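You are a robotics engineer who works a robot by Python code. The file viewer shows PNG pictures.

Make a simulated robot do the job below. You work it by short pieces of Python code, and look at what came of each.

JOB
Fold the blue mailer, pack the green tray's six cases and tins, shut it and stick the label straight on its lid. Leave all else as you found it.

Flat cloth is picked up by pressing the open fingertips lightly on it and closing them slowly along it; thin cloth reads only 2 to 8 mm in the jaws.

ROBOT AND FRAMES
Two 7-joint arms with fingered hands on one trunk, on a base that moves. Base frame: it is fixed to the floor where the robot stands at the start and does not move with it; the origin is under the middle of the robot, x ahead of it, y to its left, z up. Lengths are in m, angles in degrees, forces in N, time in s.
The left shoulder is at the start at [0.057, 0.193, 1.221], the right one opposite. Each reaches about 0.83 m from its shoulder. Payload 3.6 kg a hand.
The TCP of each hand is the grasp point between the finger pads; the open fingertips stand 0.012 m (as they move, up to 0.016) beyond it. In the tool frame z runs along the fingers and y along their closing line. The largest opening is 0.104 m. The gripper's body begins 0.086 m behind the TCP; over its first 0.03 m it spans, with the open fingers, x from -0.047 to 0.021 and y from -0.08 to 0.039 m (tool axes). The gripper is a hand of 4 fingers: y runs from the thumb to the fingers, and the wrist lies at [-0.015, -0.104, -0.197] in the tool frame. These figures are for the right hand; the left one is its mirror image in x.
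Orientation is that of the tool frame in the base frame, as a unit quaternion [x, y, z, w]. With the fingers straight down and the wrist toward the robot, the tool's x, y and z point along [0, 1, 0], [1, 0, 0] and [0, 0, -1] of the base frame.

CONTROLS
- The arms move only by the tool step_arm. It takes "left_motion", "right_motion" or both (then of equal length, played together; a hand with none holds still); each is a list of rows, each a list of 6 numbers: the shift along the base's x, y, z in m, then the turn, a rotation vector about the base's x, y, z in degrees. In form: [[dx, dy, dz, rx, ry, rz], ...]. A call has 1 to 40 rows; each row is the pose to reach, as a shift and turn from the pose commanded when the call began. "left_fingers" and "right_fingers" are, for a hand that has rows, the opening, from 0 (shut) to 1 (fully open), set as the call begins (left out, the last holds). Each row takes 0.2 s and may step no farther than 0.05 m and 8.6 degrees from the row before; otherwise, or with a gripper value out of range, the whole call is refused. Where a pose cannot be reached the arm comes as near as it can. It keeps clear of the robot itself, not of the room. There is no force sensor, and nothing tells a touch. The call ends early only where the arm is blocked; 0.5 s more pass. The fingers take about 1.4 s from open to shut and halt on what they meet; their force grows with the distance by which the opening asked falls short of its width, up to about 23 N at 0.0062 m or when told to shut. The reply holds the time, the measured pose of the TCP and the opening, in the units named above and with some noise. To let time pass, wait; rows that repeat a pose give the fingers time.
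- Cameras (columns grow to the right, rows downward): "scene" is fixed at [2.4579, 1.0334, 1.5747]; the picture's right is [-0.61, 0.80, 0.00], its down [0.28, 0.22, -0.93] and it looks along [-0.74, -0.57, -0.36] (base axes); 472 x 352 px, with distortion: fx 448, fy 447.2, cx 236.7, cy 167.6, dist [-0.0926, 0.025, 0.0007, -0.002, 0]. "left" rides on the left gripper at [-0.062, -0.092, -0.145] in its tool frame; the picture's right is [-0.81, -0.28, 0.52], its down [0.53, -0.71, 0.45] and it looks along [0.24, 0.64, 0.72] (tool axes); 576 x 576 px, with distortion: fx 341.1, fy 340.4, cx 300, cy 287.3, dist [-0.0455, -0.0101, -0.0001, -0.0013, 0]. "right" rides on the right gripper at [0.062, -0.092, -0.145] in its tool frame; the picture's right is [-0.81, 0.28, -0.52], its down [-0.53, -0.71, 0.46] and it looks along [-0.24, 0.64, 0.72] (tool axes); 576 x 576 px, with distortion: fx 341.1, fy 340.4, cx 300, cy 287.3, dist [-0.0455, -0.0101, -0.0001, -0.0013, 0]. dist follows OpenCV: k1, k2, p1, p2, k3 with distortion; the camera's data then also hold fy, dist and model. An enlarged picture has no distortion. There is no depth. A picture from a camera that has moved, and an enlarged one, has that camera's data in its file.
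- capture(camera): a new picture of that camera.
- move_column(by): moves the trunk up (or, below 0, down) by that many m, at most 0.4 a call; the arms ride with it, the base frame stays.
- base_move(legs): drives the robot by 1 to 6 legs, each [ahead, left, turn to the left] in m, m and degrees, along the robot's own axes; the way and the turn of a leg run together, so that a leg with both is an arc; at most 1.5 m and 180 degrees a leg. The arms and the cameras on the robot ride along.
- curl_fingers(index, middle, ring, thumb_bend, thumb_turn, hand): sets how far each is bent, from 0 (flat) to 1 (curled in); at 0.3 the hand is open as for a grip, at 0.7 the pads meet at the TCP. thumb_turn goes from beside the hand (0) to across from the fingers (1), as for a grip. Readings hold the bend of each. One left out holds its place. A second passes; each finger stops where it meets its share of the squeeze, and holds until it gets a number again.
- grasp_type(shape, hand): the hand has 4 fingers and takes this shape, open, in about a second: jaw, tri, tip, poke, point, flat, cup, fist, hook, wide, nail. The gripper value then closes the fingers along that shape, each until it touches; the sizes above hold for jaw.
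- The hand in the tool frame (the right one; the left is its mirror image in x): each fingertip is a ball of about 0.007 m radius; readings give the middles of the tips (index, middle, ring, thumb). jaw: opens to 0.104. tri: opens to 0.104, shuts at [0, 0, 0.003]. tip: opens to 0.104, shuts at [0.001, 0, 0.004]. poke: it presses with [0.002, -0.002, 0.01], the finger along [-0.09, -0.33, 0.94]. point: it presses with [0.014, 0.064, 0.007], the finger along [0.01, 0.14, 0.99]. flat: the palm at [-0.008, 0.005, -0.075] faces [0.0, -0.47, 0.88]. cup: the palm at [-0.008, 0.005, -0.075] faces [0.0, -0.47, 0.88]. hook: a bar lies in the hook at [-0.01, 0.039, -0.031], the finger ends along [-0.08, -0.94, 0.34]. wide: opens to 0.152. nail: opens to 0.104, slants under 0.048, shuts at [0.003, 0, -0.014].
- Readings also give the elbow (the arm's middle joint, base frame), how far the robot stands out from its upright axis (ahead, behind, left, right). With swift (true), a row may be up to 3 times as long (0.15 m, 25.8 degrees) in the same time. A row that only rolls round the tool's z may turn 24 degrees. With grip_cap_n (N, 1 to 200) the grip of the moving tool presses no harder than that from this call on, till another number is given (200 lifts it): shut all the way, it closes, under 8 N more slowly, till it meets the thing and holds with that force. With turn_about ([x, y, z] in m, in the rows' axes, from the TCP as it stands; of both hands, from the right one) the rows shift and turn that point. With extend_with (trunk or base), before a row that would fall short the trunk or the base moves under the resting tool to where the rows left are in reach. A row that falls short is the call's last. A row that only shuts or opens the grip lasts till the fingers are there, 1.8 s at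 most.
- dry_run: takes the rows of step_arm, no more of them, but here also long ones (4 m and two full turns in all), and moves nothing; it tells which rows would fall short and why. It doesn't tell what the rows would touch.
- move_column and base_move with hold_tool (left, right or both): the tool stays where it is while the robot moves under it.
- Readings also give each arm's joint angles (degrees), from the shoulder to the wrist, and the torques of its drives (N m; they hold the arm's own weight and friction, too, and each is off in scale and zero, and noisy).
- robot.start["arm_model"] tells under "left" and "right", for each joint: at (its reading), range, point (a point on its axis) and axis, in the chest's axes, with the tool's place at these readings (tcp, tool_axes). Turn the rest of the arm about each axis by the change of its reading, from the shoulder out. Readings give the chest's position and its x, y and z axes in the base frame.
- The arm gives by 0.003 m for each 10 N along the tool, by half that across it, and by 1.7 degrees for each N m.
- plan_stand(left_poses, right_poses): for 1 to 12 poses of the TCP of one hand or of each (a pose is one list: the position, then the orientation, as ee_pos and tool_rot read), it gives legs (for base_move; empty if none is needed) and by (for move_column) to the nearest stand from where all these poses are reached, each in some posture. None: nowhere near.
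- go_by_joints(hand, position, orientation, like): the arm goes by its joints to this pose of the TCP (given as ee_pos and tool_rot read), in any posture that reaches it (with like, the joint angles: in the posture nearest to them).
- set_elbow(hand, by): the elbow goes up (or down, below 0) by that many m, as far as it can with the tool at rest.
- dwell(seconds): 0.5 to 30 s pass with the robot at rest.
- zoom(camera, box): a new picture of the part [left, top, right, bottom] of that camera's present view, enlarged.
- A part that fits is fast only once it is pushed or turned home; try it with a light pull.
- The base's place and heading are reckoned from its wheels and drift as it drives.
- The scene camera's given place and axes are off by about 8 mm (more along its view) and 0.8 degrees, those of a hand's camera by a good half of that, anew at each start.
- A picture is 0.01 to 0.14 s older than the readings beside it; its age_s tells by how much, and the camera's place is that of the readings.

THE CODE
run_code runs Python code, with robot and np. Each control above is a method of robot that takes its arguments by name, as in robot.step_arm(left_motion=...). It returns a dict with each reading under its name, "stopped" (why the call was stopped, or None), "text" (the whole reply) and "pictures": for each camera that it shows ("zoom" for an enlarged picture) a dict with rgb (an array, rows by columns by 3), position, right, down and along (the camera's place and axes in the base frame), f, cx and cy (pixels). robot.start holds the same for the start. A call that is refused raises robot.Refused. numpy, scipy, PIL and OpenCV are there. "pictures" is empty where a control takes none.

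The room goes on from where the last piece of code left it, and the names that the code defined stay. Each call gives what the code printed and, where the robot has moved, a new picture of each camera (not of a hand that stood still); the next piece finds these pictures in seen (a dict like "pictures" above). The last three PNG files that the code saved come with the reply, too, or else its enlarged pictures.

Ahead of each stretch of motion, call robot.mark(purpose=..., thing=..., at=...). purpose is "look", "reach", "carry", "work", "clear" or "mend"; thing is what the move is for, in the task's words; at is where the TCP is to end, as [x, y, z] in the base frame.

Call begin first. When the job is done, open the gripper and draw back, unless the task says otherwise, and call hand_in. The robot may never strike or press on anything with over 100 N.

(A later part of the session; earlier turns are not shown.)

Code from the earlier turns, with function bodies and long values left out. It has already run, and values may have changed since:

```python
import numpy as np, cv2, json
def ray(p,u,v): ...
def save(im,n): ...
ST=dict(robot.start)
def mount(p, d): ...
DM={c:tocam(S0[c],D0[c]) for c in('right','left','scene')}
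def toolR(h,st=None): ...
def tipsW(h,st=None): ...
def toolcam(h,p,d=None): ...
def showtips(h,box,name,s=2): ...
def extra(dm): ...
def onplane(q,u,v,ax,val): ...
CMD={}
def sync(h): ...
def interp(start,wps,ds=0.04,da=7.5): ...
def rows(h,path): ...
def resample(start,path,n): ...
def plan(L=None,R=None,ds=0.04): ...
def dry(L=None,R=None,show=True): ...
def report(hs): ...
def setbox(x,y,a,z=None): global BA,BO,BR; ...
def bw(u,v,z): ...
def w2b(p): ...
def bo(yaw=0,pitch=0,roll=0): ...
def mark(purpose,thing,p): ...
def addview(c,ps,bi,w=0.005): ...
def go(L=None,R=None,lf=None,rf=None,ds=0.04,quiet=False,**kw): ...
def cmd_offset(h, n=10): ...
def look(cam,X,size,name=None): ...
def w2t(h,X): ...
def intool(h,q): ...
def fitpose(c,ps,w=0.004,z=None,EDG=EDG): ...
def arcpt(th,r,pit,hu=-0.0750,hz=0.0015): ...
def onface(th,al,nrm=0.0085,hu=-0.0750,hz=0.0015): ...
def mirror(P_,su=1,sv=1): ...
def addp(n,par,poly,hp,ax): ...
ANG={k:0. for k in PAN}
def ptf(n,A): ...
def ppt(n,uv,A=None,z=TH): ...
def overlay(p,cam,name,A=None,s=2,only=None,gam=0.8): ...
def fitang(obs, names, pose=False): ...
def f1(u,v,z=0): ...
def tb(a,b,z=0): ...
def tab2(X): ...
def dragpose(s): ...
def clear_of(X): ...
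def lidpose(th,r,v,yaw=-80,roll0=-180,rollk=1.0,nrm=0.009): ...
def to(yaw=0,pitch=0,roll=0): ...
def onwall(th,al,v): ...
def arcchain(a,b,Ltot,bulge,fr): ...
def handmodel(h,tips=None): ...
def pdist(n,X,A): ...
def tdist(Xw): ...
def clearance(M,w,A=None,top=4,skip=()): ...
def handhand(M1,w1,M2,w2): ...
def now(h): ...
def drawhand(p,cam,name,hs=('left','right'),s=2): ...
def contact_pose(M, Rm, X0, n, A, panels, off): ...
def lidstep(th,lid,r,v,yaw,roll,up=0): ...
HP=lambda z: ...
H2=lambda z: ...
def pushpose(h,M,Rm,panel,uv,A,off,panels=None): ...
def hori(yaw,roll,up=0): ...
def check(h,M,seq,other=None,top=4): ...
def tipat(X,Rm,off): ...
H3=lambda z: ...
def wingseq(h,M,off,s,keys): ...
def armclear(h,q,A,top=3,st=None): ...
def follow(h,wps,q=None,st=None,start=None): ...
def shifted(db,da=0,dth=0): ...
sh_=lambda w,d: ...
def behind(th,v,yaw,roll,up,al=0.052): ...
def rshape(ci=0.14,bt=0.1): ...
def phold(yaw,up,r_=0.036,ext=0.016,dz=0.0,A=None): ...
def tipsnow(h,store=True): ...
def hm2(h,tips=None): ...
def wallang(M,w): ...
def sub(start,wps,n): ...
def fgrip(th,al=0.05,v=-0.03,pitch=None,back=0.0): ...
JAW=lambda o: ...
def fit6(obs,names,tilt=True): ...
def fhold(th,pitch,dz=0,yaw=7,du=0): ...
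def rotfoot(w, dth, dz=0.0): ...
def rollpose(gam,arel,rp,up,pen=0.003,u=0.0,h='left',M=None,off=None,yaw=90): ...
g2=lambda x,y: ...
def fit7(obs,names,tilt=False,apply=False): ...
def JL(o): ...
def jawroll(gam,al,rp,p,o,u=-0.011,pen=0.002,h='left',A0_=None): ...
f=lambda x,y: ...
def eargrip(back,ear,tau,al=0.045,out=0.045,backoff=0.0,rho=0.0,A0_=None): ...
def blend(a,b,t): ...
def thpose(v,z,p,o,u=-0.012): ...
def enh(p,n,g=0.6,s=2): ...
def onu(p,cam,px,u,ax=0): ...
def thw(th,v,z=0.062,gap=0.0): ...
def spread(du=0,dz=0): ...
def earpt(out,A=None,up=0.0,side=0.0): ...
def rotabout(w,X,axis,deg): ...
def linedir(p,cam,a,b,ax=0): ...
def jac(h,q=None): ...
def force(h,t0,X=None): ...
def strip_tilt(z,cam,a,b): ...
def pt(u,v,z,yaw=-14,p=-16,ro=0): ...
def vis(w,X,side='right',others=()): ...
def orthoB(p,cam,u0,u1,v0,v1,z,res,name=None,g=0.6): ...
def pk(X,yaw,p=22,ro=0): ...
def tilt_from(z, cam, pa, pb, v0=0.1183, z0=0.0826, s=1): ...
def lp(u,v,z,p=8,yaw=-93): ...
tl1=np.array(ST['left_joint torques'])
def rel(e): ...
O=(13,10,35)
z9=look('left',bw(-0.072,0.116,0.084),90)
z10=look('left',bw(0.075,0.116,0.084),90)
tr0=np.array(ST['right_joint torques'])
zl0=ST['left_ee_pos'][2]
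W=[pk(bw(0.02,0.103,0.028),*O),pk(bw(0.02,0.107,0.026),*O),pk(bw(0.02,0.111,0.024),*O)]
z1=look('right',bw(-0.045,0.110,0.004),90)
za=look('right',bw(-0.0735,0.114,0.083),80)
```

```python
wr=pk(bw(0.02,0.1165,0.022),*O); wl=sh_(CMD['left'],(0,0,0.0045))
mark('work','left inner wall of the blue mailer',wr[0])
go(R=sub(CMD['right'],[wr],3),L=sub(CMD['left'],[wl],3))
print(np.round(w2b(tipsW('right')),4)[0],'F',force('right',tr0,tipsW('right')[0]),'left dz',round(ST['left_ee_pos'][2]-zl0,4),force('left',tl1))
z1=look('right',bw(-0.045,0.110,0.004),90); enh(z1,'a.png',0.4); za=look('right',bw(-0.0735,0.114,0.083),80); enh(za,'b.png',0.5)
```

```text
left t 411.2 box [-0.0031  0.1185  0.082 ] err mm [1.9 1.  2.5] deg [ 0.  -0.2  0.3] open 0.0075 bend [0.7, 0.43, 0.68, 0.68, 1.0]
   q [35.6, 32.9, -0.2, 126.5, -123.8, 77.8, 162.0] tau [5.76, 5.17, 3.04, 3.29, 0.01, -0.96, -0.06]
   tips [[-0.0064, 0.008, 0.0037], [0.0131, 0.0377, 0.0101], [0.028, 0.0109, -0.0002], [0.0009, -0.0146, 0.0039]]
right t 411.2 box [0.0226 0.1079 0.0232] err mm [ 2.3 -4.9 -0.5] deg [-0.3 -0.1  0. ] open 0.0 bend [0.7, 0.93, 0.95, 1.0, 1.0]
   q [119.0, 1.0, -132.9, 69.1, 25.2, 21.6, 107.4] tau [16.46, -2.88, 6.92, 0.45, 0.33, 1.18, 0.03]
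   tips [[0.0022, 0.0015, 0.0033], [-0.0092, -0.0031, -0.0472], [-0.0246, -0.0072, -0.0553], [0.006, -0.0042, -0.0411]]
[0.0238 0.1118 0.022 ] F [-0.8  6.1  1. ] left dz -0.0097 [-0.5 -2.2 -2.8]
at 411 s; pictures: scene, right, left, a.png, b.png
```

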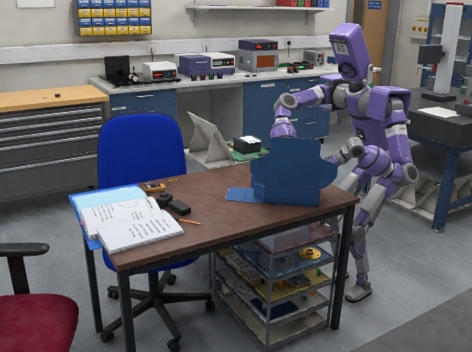

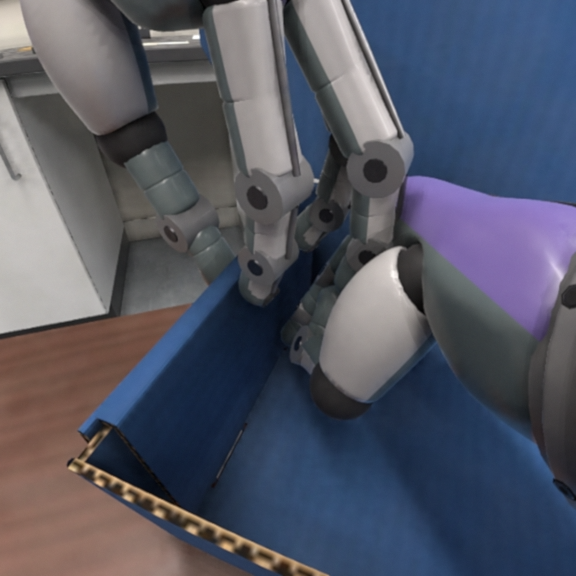

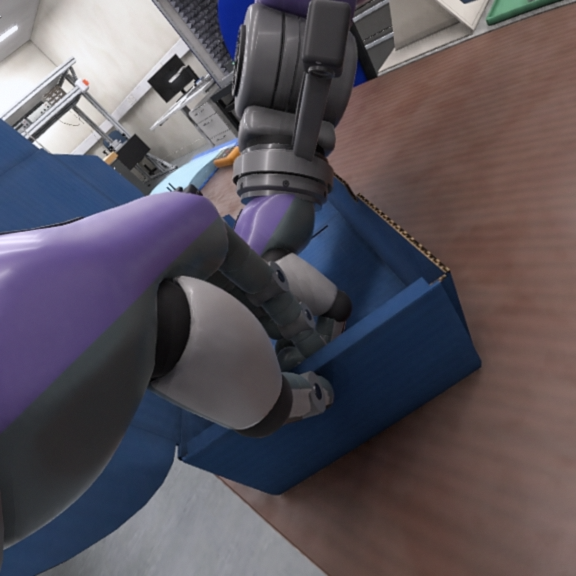

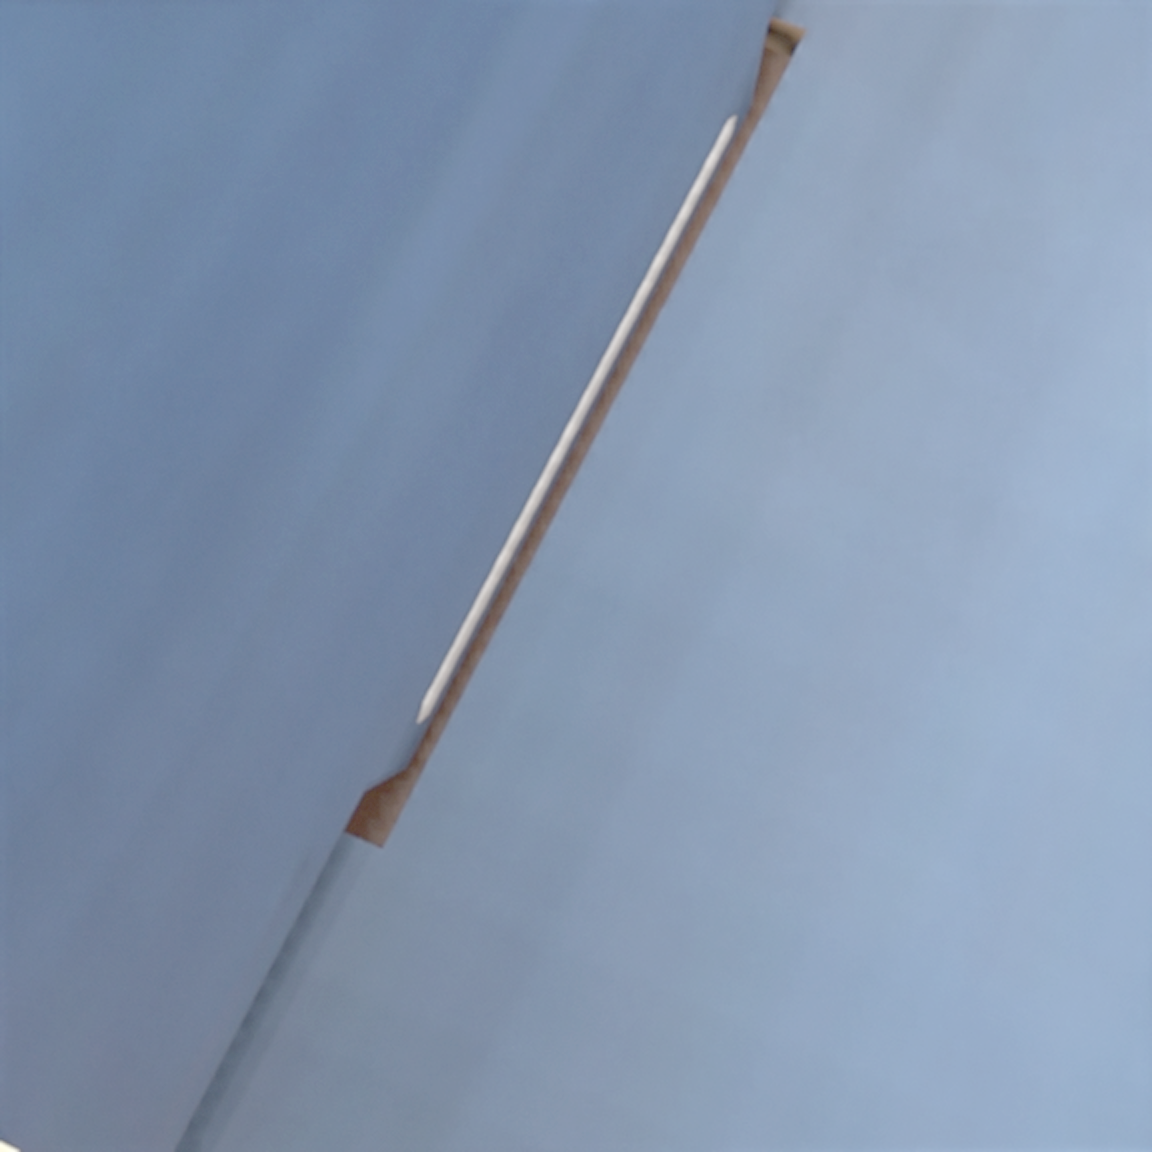

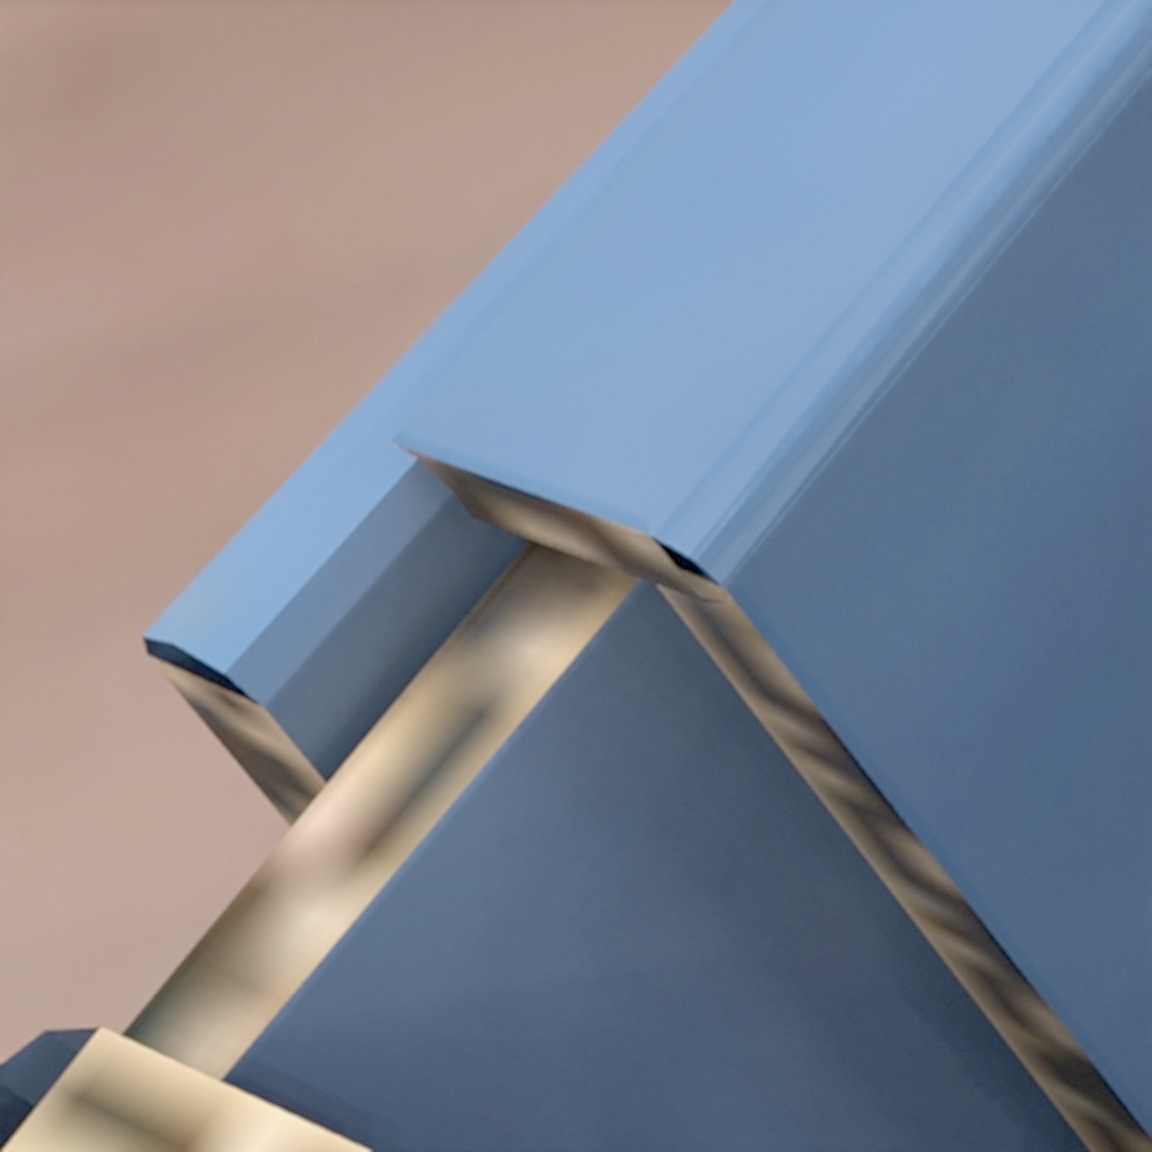

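```python
P5={c:robot.capture(camera=c)['pictures'][c] for c in('left','right')}
ANG.update(front=83.5,back=85,stL=70,iwL=110,ebR=45)
zs=look('scene',bw(0.03,-0.05,0.1),130)
overlay(P5['right'],'right','a.png',gam=0.6); overlay(P5['left'],'left','b.png',gam=0.6); overlay(zs,'scene','c.png')
print(np.round(w2b(tipsW('left')),4))
```

```text
[[-0.0099  0.1102  0.0799]
 [ 0.0082  0.0789  0.0793]
 [ 0.0244  0.1065  0.0844]
 [-0.0015  0.132   0.0754]]
at 411 s; pictures: a.png, b.png, c.png
```

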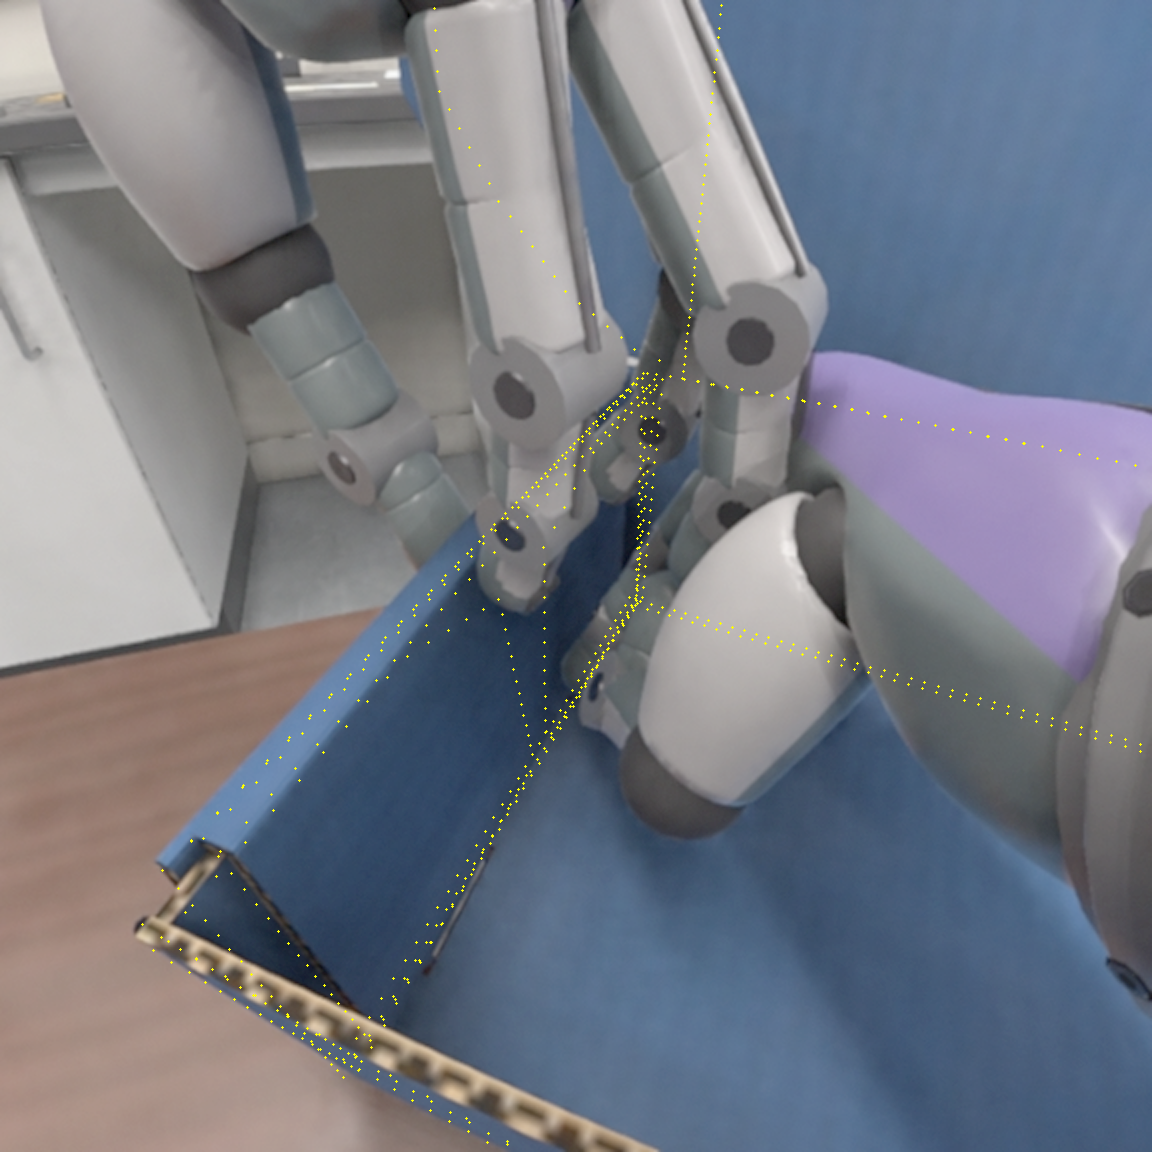

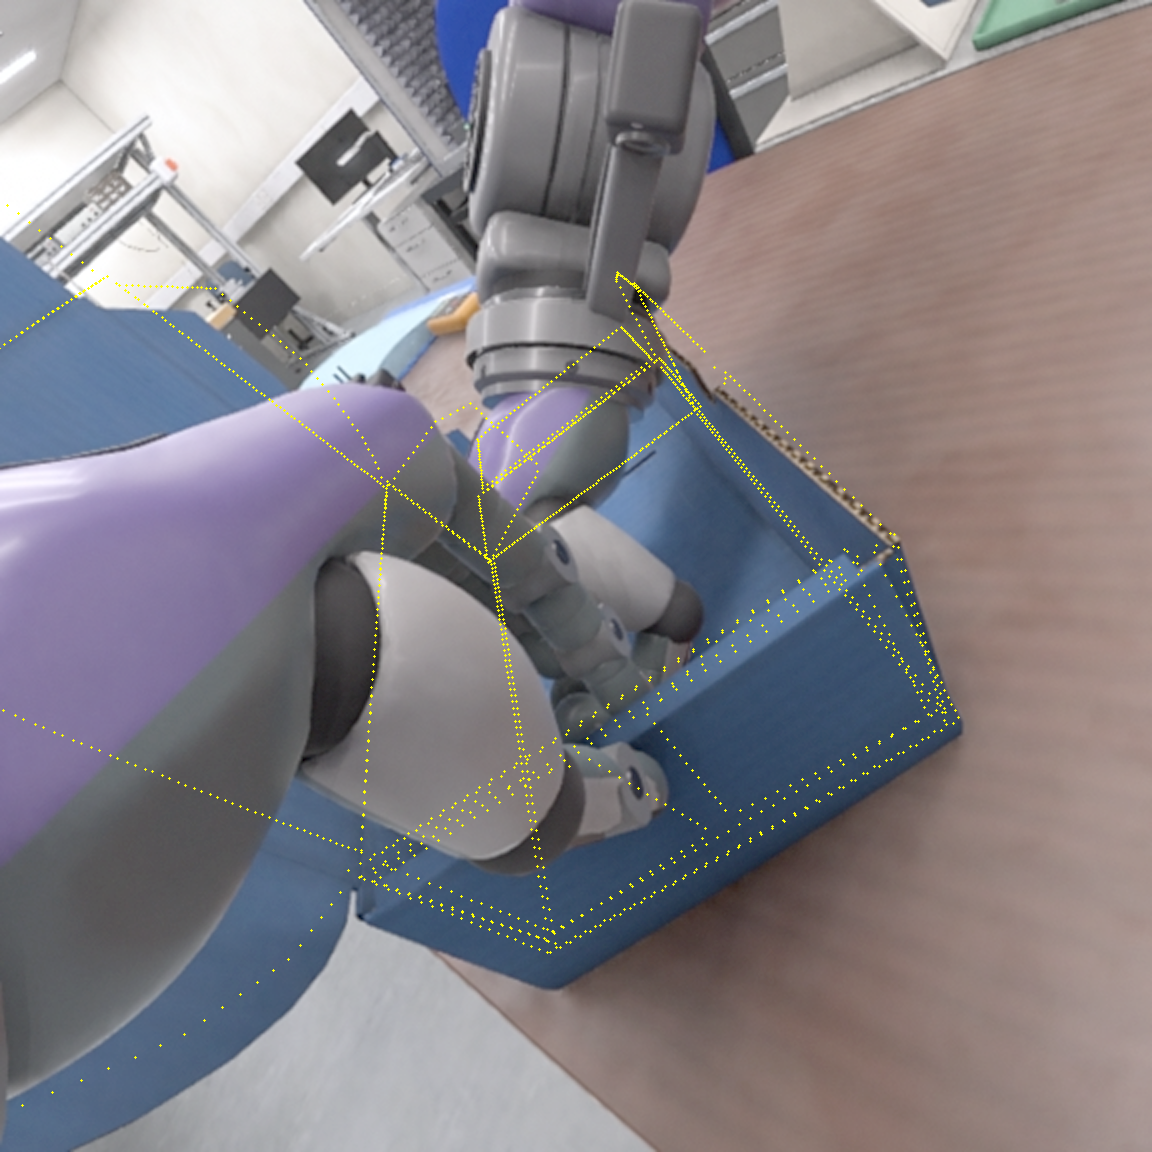

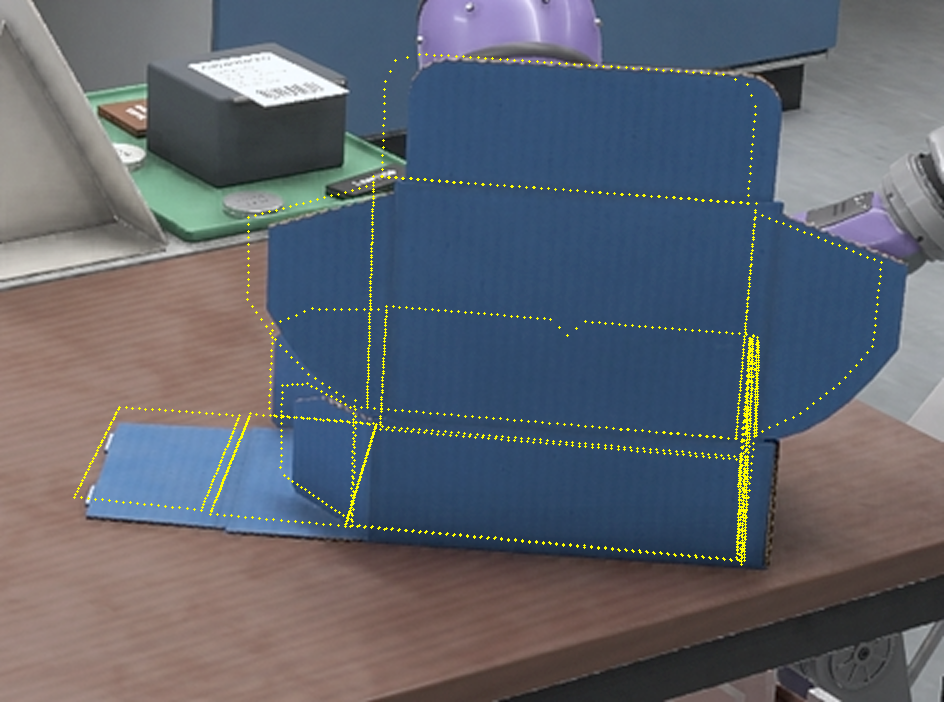

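```python
L_,R_=P5['left'],P5['right']
obs=[(L_,'left','owL',(-0.078,0.1188,0),f(962,732)),(L_,'left','owL',(0.078,0.1188,0),f(558,990)),(L_,'left','owL',(-0.078,0.2,0),f(884,570)),(L_,'left','front',(-0.156,0.1153,0.0),f(901,543)),(L_,'left','back',(0.157,0.1153,0.0015),f(359,916)),
 (L_,'left','base',(-0.0564,-0.1118,0.003),f(654,452)),(L_,'left','lid',(0.3065,-0.1075),f(90,307)),
 (R_,'right','front',(-0.156,0.1153,0.0015),f(146,924)),(R_,'right','owL',(-0.078,0.2005,0),f(158,862)),(R_,'right','base',(-0.0564,0.1097,0.003),f(430,976)),
 (zs,'scene','iwR',(0.0712,-0.2857,0.003),f(87,516)),(zs,'scene','iwR',(-0.0712,-0.2857,0.003),f(118,423)),(zs,'scene','lid',(0.3065,0.1075),f(783,203)),(zs,'scene','back',(0.0757,-0.1168,0),f(366,541)),(zs,'scene','back',(0.0757,0.1168,0),f(766,570)),(zs,'scene','dfR',(0.275,-0.1794),f(268,226)),(zs,'scene','ebR',(0.140,-0.1878),f(294,403)),(zs,'scene','ebR',(0.083,-0.1878),f(294,492))]
fit7(obs,['front','back','lid','ebR','owL'],apply=True)
print(np.round(w2b(tipsW('left')),4),np.round(w2b(tipsW('right')),4))
MRn=hm2('right'); MLn=hm2('left'); print(handhand(MLn,(np.array(ST['left_ee_pos']),toolR('left')),MRn,(np.array(ST['right_ee_pos']),toolR('right'))))
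print('yaw L',np.degrees(np.arctan2(*(BR.T@CMD['left'][1][:,1])[[1,0]])))
```

```text
{'front': 84.2, 'back': 87.4, 'lid': -1.5, 'ebR': 46.7, 'owL': 91.1} pose [8.2 6.9 3.8] res [2, -1, -2, 3, -3, -5, -1, -2, 1, 0, -1, 1, -6, -3, 0, 0, -1, -1, -2, -1, -1, 1, -1, 0, -2, 0, -1, 0, -2, -2, 0, 1, 0, -2, -1, -4]
table [0.2723 0.4799 0.    ] 53.6
[[-0.0112  0.1042  0.0799]
 [ 0.0047  0.0718  0.0793]
 [ 0.0227  0.0982  0.0844]
 [-0.0015  0.1254  0.0754]] [[0.0224 0.1036 0.022 ]
 [0.0153 0.0647 0.0557]
 [0.0126 0.0472 0.0529]
 [0.0127 0.0805 0.0593]]
(-10, 'middle7', 'thumb0')
yaw L -96.7655042766604
at 411 s; pictures: none, as the robot has not moved
```

```python
print(np.round(JL(0.03),4),np.round(JL(0.2),4))
def th(v,z,p,o,u=-0.004,yaw=-92): return tipat(bw(u,v,z),bo(yaw,p),JL(o)[3])
W1=[th(0.1254,0.077,14,0.2,yaw=-96),th(0.1254,0.080,28,0.2,yaw=-94),th(0.1254,0.082,43,0.2)]; W2=[th(0.1254,0.082,43,0.035)]
for w,o in zip(W1+W2,(0.2,0.2,0.2,0.035)):
    M=hm2('left',JL(o)); print(np.round(w2b(JL(o)@w[1].T+w[0]),4)[[0,1,3]].tolist(),clearance(M,w,top=3),handhand(M,w,MRn,(np.array(ST['right_ee_pos']),toolR('right'))))
print([np.round(x[0],0) for x in follow('left',W1+W2)])
t=dry(L=W1+W2)
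if t.startswith('every'):
    mark('mend','top of the left side wall of the blue mailer',W2[-1][0])
    go(L=W1,lf=0.2,quiet=True); go(L=sub(W1[-1],W2,1)+sub(W2[-1],W2,1),lf=0.035)
    print(np.round(w2b(tipsW('left')),4),'F',force('right',tr0,tipsW('right')[0]))
    z1=look('right',bw(-0.045,0.110,0.004),90); enh(z1,'a.png',0.4); za=look('right',bw(0.0,0.114,0.088),150); enh(za,'b.png',0.5)
```

```text
[[-0.006   0.0086  0.0035]
 [ 0.011   0.0086  0.004 ]
 [ 0.028   0.0096  0.    ]
 [-0.     -0.0096  0.003 ]] [[-0.006   0.0174  0.0035]
 [ 0.011   0.0174  0.004 ]
 [ 0.028   0.0184  0.    ]
 [-0.     -0.0184  0.003 ]]
[[-0.0136, 0.0914, 0.0852], [0.0033, 0.0895, 0.0847], [-0.004, 0.1254, 0.077]] [(0.0, 'owL', 'thumbT'), (3.6, 'stL', 'thumbT'), (5.0, 'efL', 'thumbT')] (-4, 'ring6', 'palm')
[[-0.0122, 0.0941, 0.0964], [0.0047, 0.0926, 0.0959], [-0.004, 0.1254, 0.08]] [(0.1, 'owL', 'thumbT'), (2.4, 'stL', 'thumbT'), (6.0, 'iwL', 'thumbT')] (7, 'ring7', 'palm')
[[-0.0109, 0.0991, 0.106], [0.0061, 0.0982, 0.1057], [-0.004, 0.1254, 0.082]] [(0.1, 'owL', 'thumbT'), (1.7, 'stL', 'thumbT'), (6.0, 'iwL', 'thumbT')] (20, 'ring7', 'palm')
[[-0.0105, 0.1116, 0.0943], [0.0065, 0.1107, 0.094], [-0.004, 0.1254, 0.082]] [(-0.1, 'stL', 'middleT'), (0.1, 'owL', 'thumbT'), (1.3, 'iwL', 'middleT')] (26, 'ring7', 'palm')
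[array([  34.,   32.,    1.,  127., -123.,   75.,  161.]), array([  23.,   27.,   10.,  128., -116.,   62.,  149.]), array([  16.,   20.,   15.,  125., -100.,   51.,  129.]), array([ 14.,  19.,  16., 125., -99.,  51., 127.])]
every row is in reach
left t 413.9 box [-0.0022  0.1233  0.0919] err mm [2. 3. 1.] deg [0.1 0.3 0.2] open 0.0108 bend [0.7, 0.68, 0.69, 0.65, 1.0]
   q [13.3, 21.3, 15.6, 124.4, -97.3, 48.7, 127.1] tau [3.01, 5.36, 2.53, 5.91, 0.79, -0.67, 0.06]
   tips [[-0.0059, 0.0078, 0.0033], [0.0109, 0.0098, 0.0029], [0.0278, 0.0084, 0.0003], [-0.001, -0.0111, 0.0017]]
[[-0.0083  0.1155  0.0948]
 [ 0.0084  0.1138  0.0964]
 [ 0.0254  0.116   0.0973]
 [-0.003   0.1303  0.0831]] F [-2.1  1.5  2.4]
at 414 s; pictures: scene, left, a.png, b.png
```

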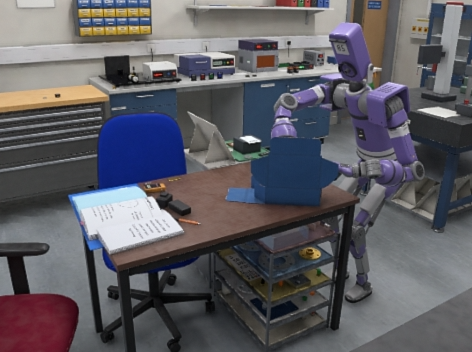

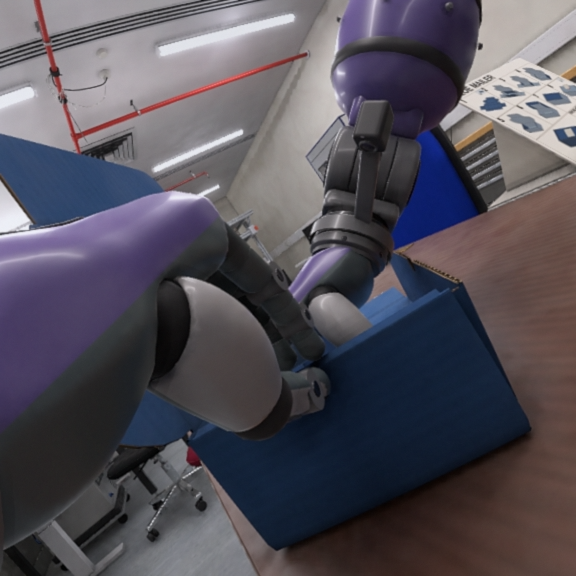

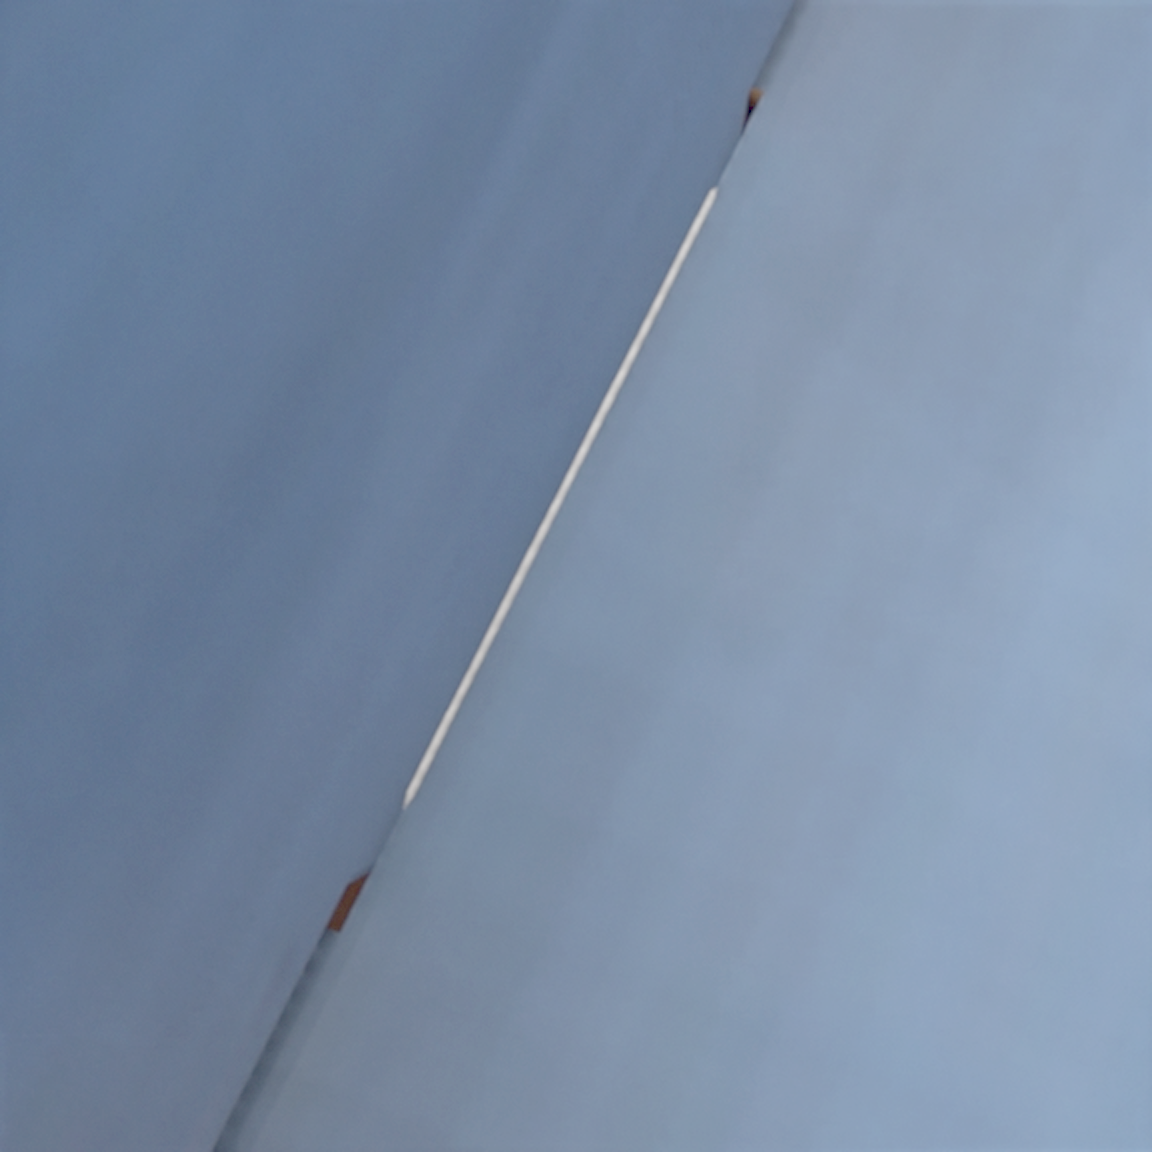

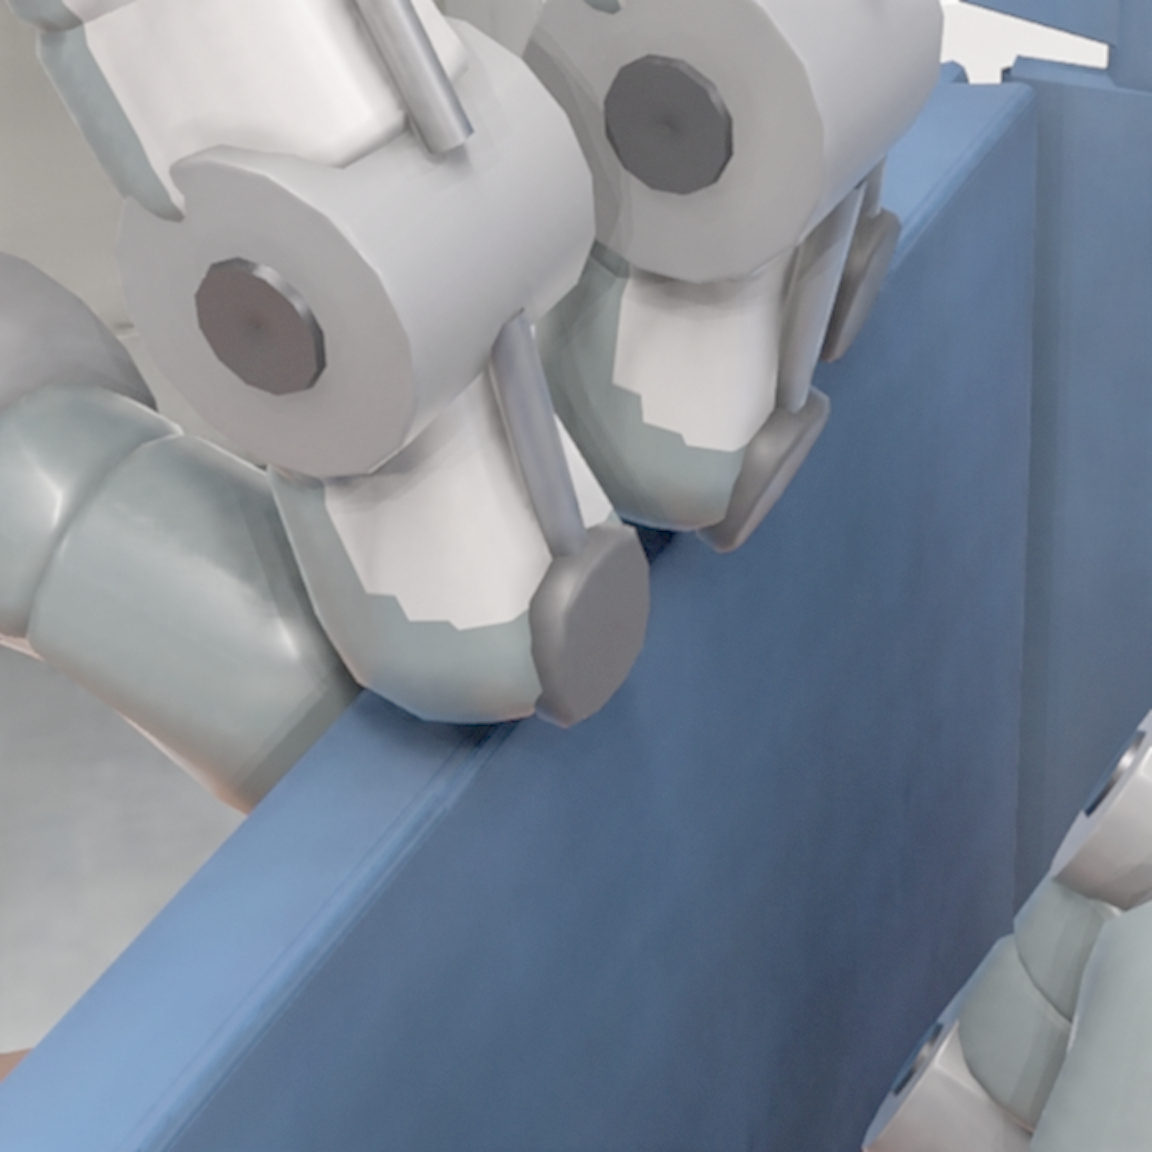

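```python
tl2=np.array(ST['left_joint torques']); zl0=ST['left_ee_pos'][2]
wl=sh_(CMD['left'],(0,0,-0.014)); wr=sh_(CMD['right'],(0,0.002,-0.002))
mark('work','top of the left side wall of the blue mailer',wl[0])
go(L=sub(CMD['left'],[wl],4),R=sub(CMD['right'],[wr],4))
print(np.round(w2b(tipsW('left')),4),'FL',force('left',tl2),'FR',force('right',tr0,tipsW('right')[0]),'dz',round(ST['left_ee_pos'][2]-zl0,4))
z1=look('right',bw(-0.045,0.113,0.004),90); enh(z1,'a.png',0.4); za=look('right',bw(-0.0735,0.118,0.083),90); enh(za,'b.png',0.5)
```

```text
left t 415.2 box [-0.0025  0.1239  0.0845] err mm [1.7 3.6 7.6] deg [-0.7  0.  -0. ] open 0.0083 bend [0.7, 0.68, 0.7, 0.67, 1.0]
   q [13.1, 20.8, 15.4, 123.3, -95.8, 48.1, 124.4] tau [-1.95, 4.3, 0.63, 0.02, -1.37, 0.9, -0.1]
   tips [[-0.006, 0.0089, 0.0026], [0.0117, 0.0102, 0.0035], [0.0269, 0.0071, -0.0008], [-0.0009, -0.0083, 0.0019]]
right t 415.2 box [0.0204 0.1031 0.0204] err mm [ 1.4 -3.8 -1.3] deg [-0.  -0.1 -0.3] open 0.0 bend [0.71, 0.93, 0.95, 1.0, 1.0]
   q [117.8, 1.4, -131.3, 68.8, 21.2, 21.0, 110.1] tau [17.47, -2.55, 6.7, 0.47, 0.37, 1.23, 0.12]
   tips [[0.0019, -0.0006, 0.0031], [-0.0092, -0.0031, -0.0472], [-0.0246, -0.0072, -0.0553], [0.006, -0.0042, -0.0411]]
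[[-0.0088  0.1159  0.0888]
 [ 0.0089  0.1137  0.089 ]
 [ 0.0242  0.1184  0.09  ]
 [-0.0032  0.1286  0.0774]] FL [  0.9  -3.8 -15.9] FR [-2.   5.3  3. ] dz -0.0074
at 415 s; pictures: scene, left, a.png, b.png
```

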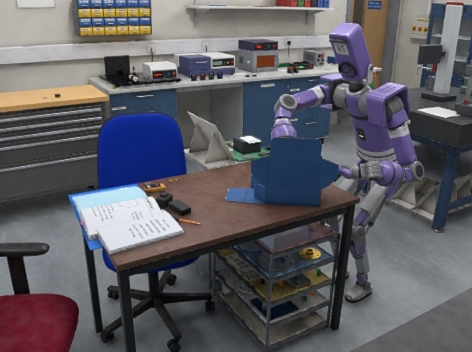

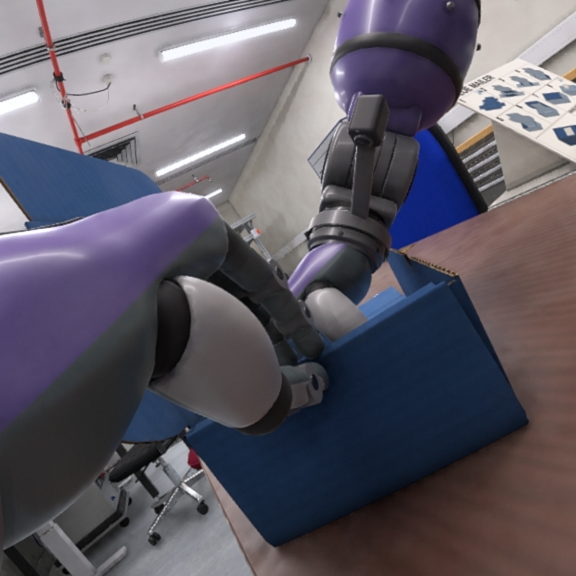

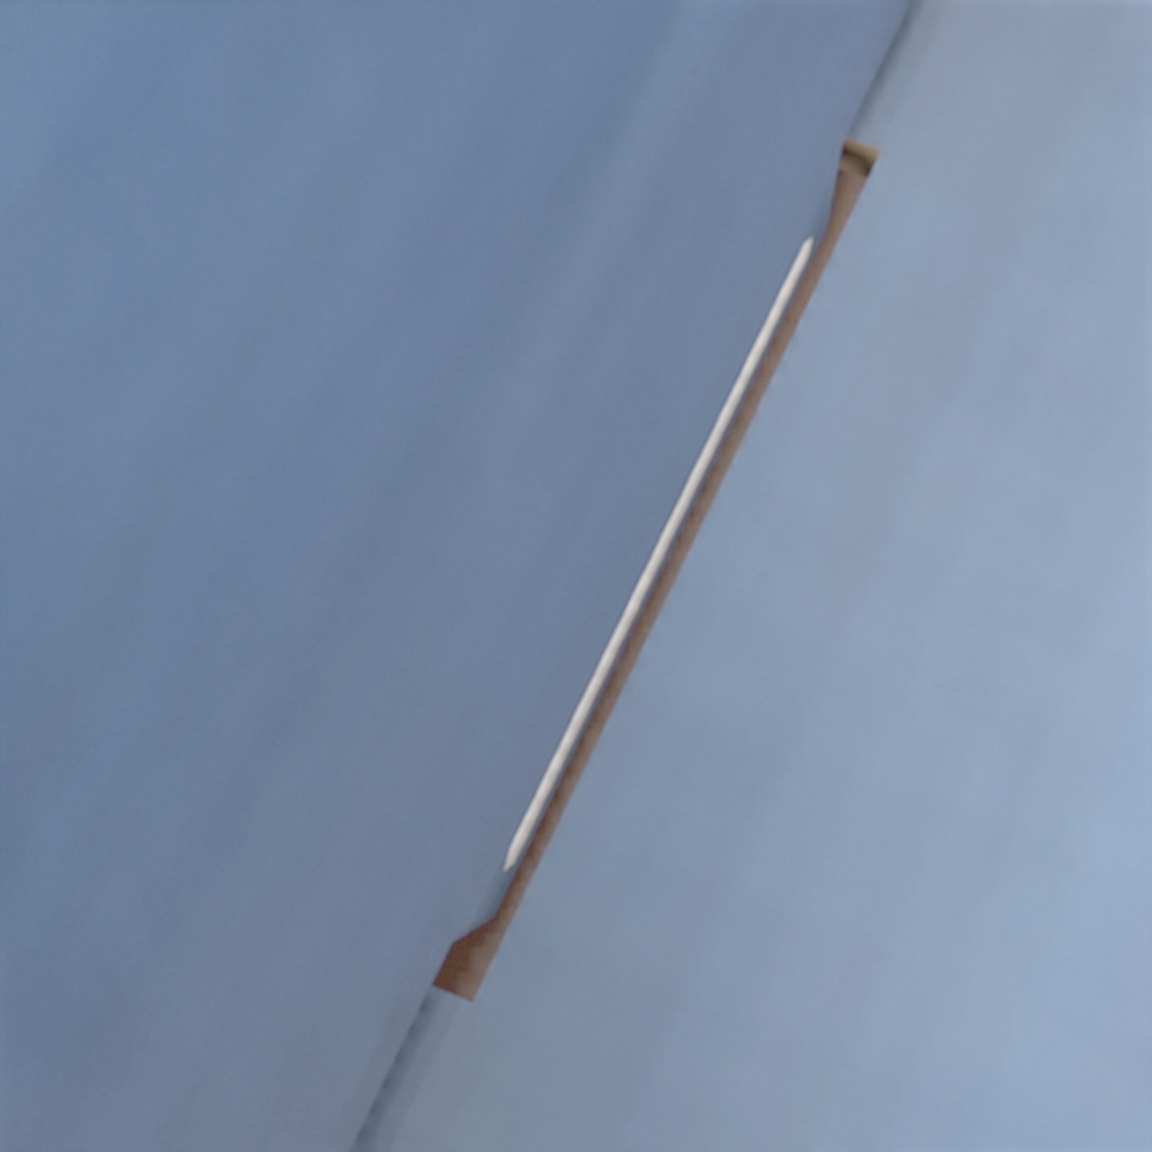

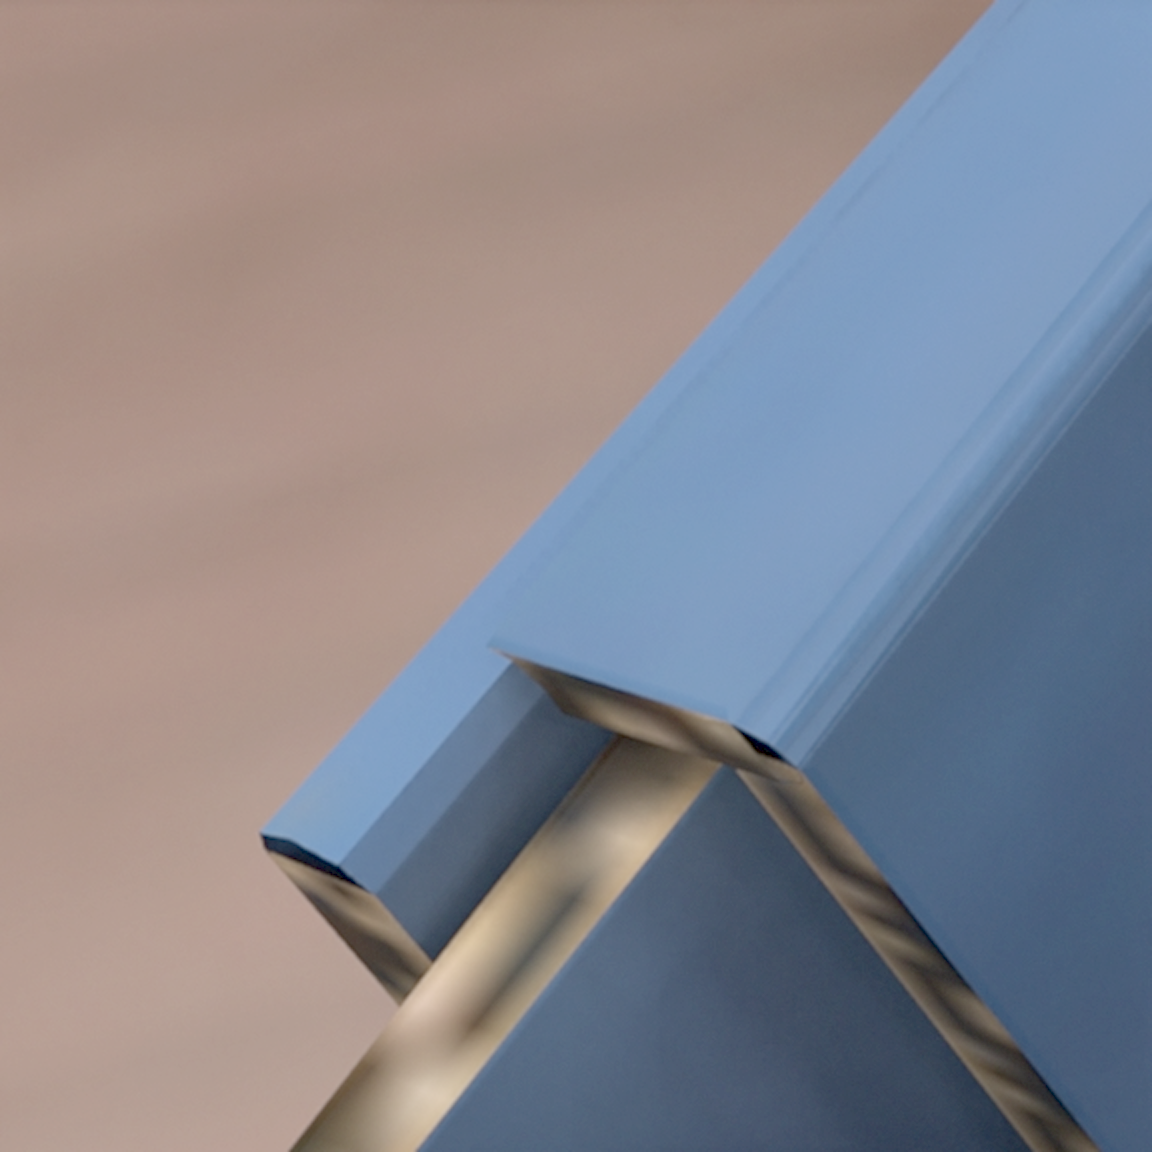

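```python
def tilt_in(z,cam,pa,pb,v0=0.1183,z0=0.0826,s=1):
    # seen from inside: pa on the outer cap's silhouette, pb at the inner wall's top inner corner
    Q=mount(z,DM[cam]); o,da=ray(Q,*f(*pa)); _,db=ray(Q,*f(*pb)); o=w2b(o); da=BR.T@da; db=BR.T@db
    ea=np.arctan2(-da[2],s*da[1]); eb=np.arctan2(-db[2],s*db[1]); dist=np.hypot(o[1]-s*v0,o[2]-z0)
    ts=np.radians(np.arange(-10,45,0.5)); dv=0.0068*np.cos(ts)+0.00135; dz=0.0068*np.sin(ts)
    w=dv*np.sin(ea)-dz*np.cos(ea)+0.00135; dd=dist-dv*np.cos(ea)-dz*np.sin(ea)
    return round(np.degrees(ea),1),round((eb-ea)*dist*1000,2),round(np.degrees(ts[np.argmin(abs(w/dd-(eb-ea)))]),1)
print(tilt_in(za,'right',(600,450),(803,772),v0=0.121),strip_tilt(za,'right',(490,647),(735,725)))
z9=look('left',bw(-0.068,0.119,0.084),50); enh(z9,'a.png',0.45); print(np.round(w2b(mount(z9,DM['left'])['position']),3))
z2=look('right',bw(-0.056,0.113,0.003),30); enh(z2,'b.png',0.4)
```

```text
(np.float64(51.1), np.float64(7.46), np.float64(8.5)) 10.7
[-0.056  0.278  0.13 ]
at 415 s; pictures: a.png, b.png
```

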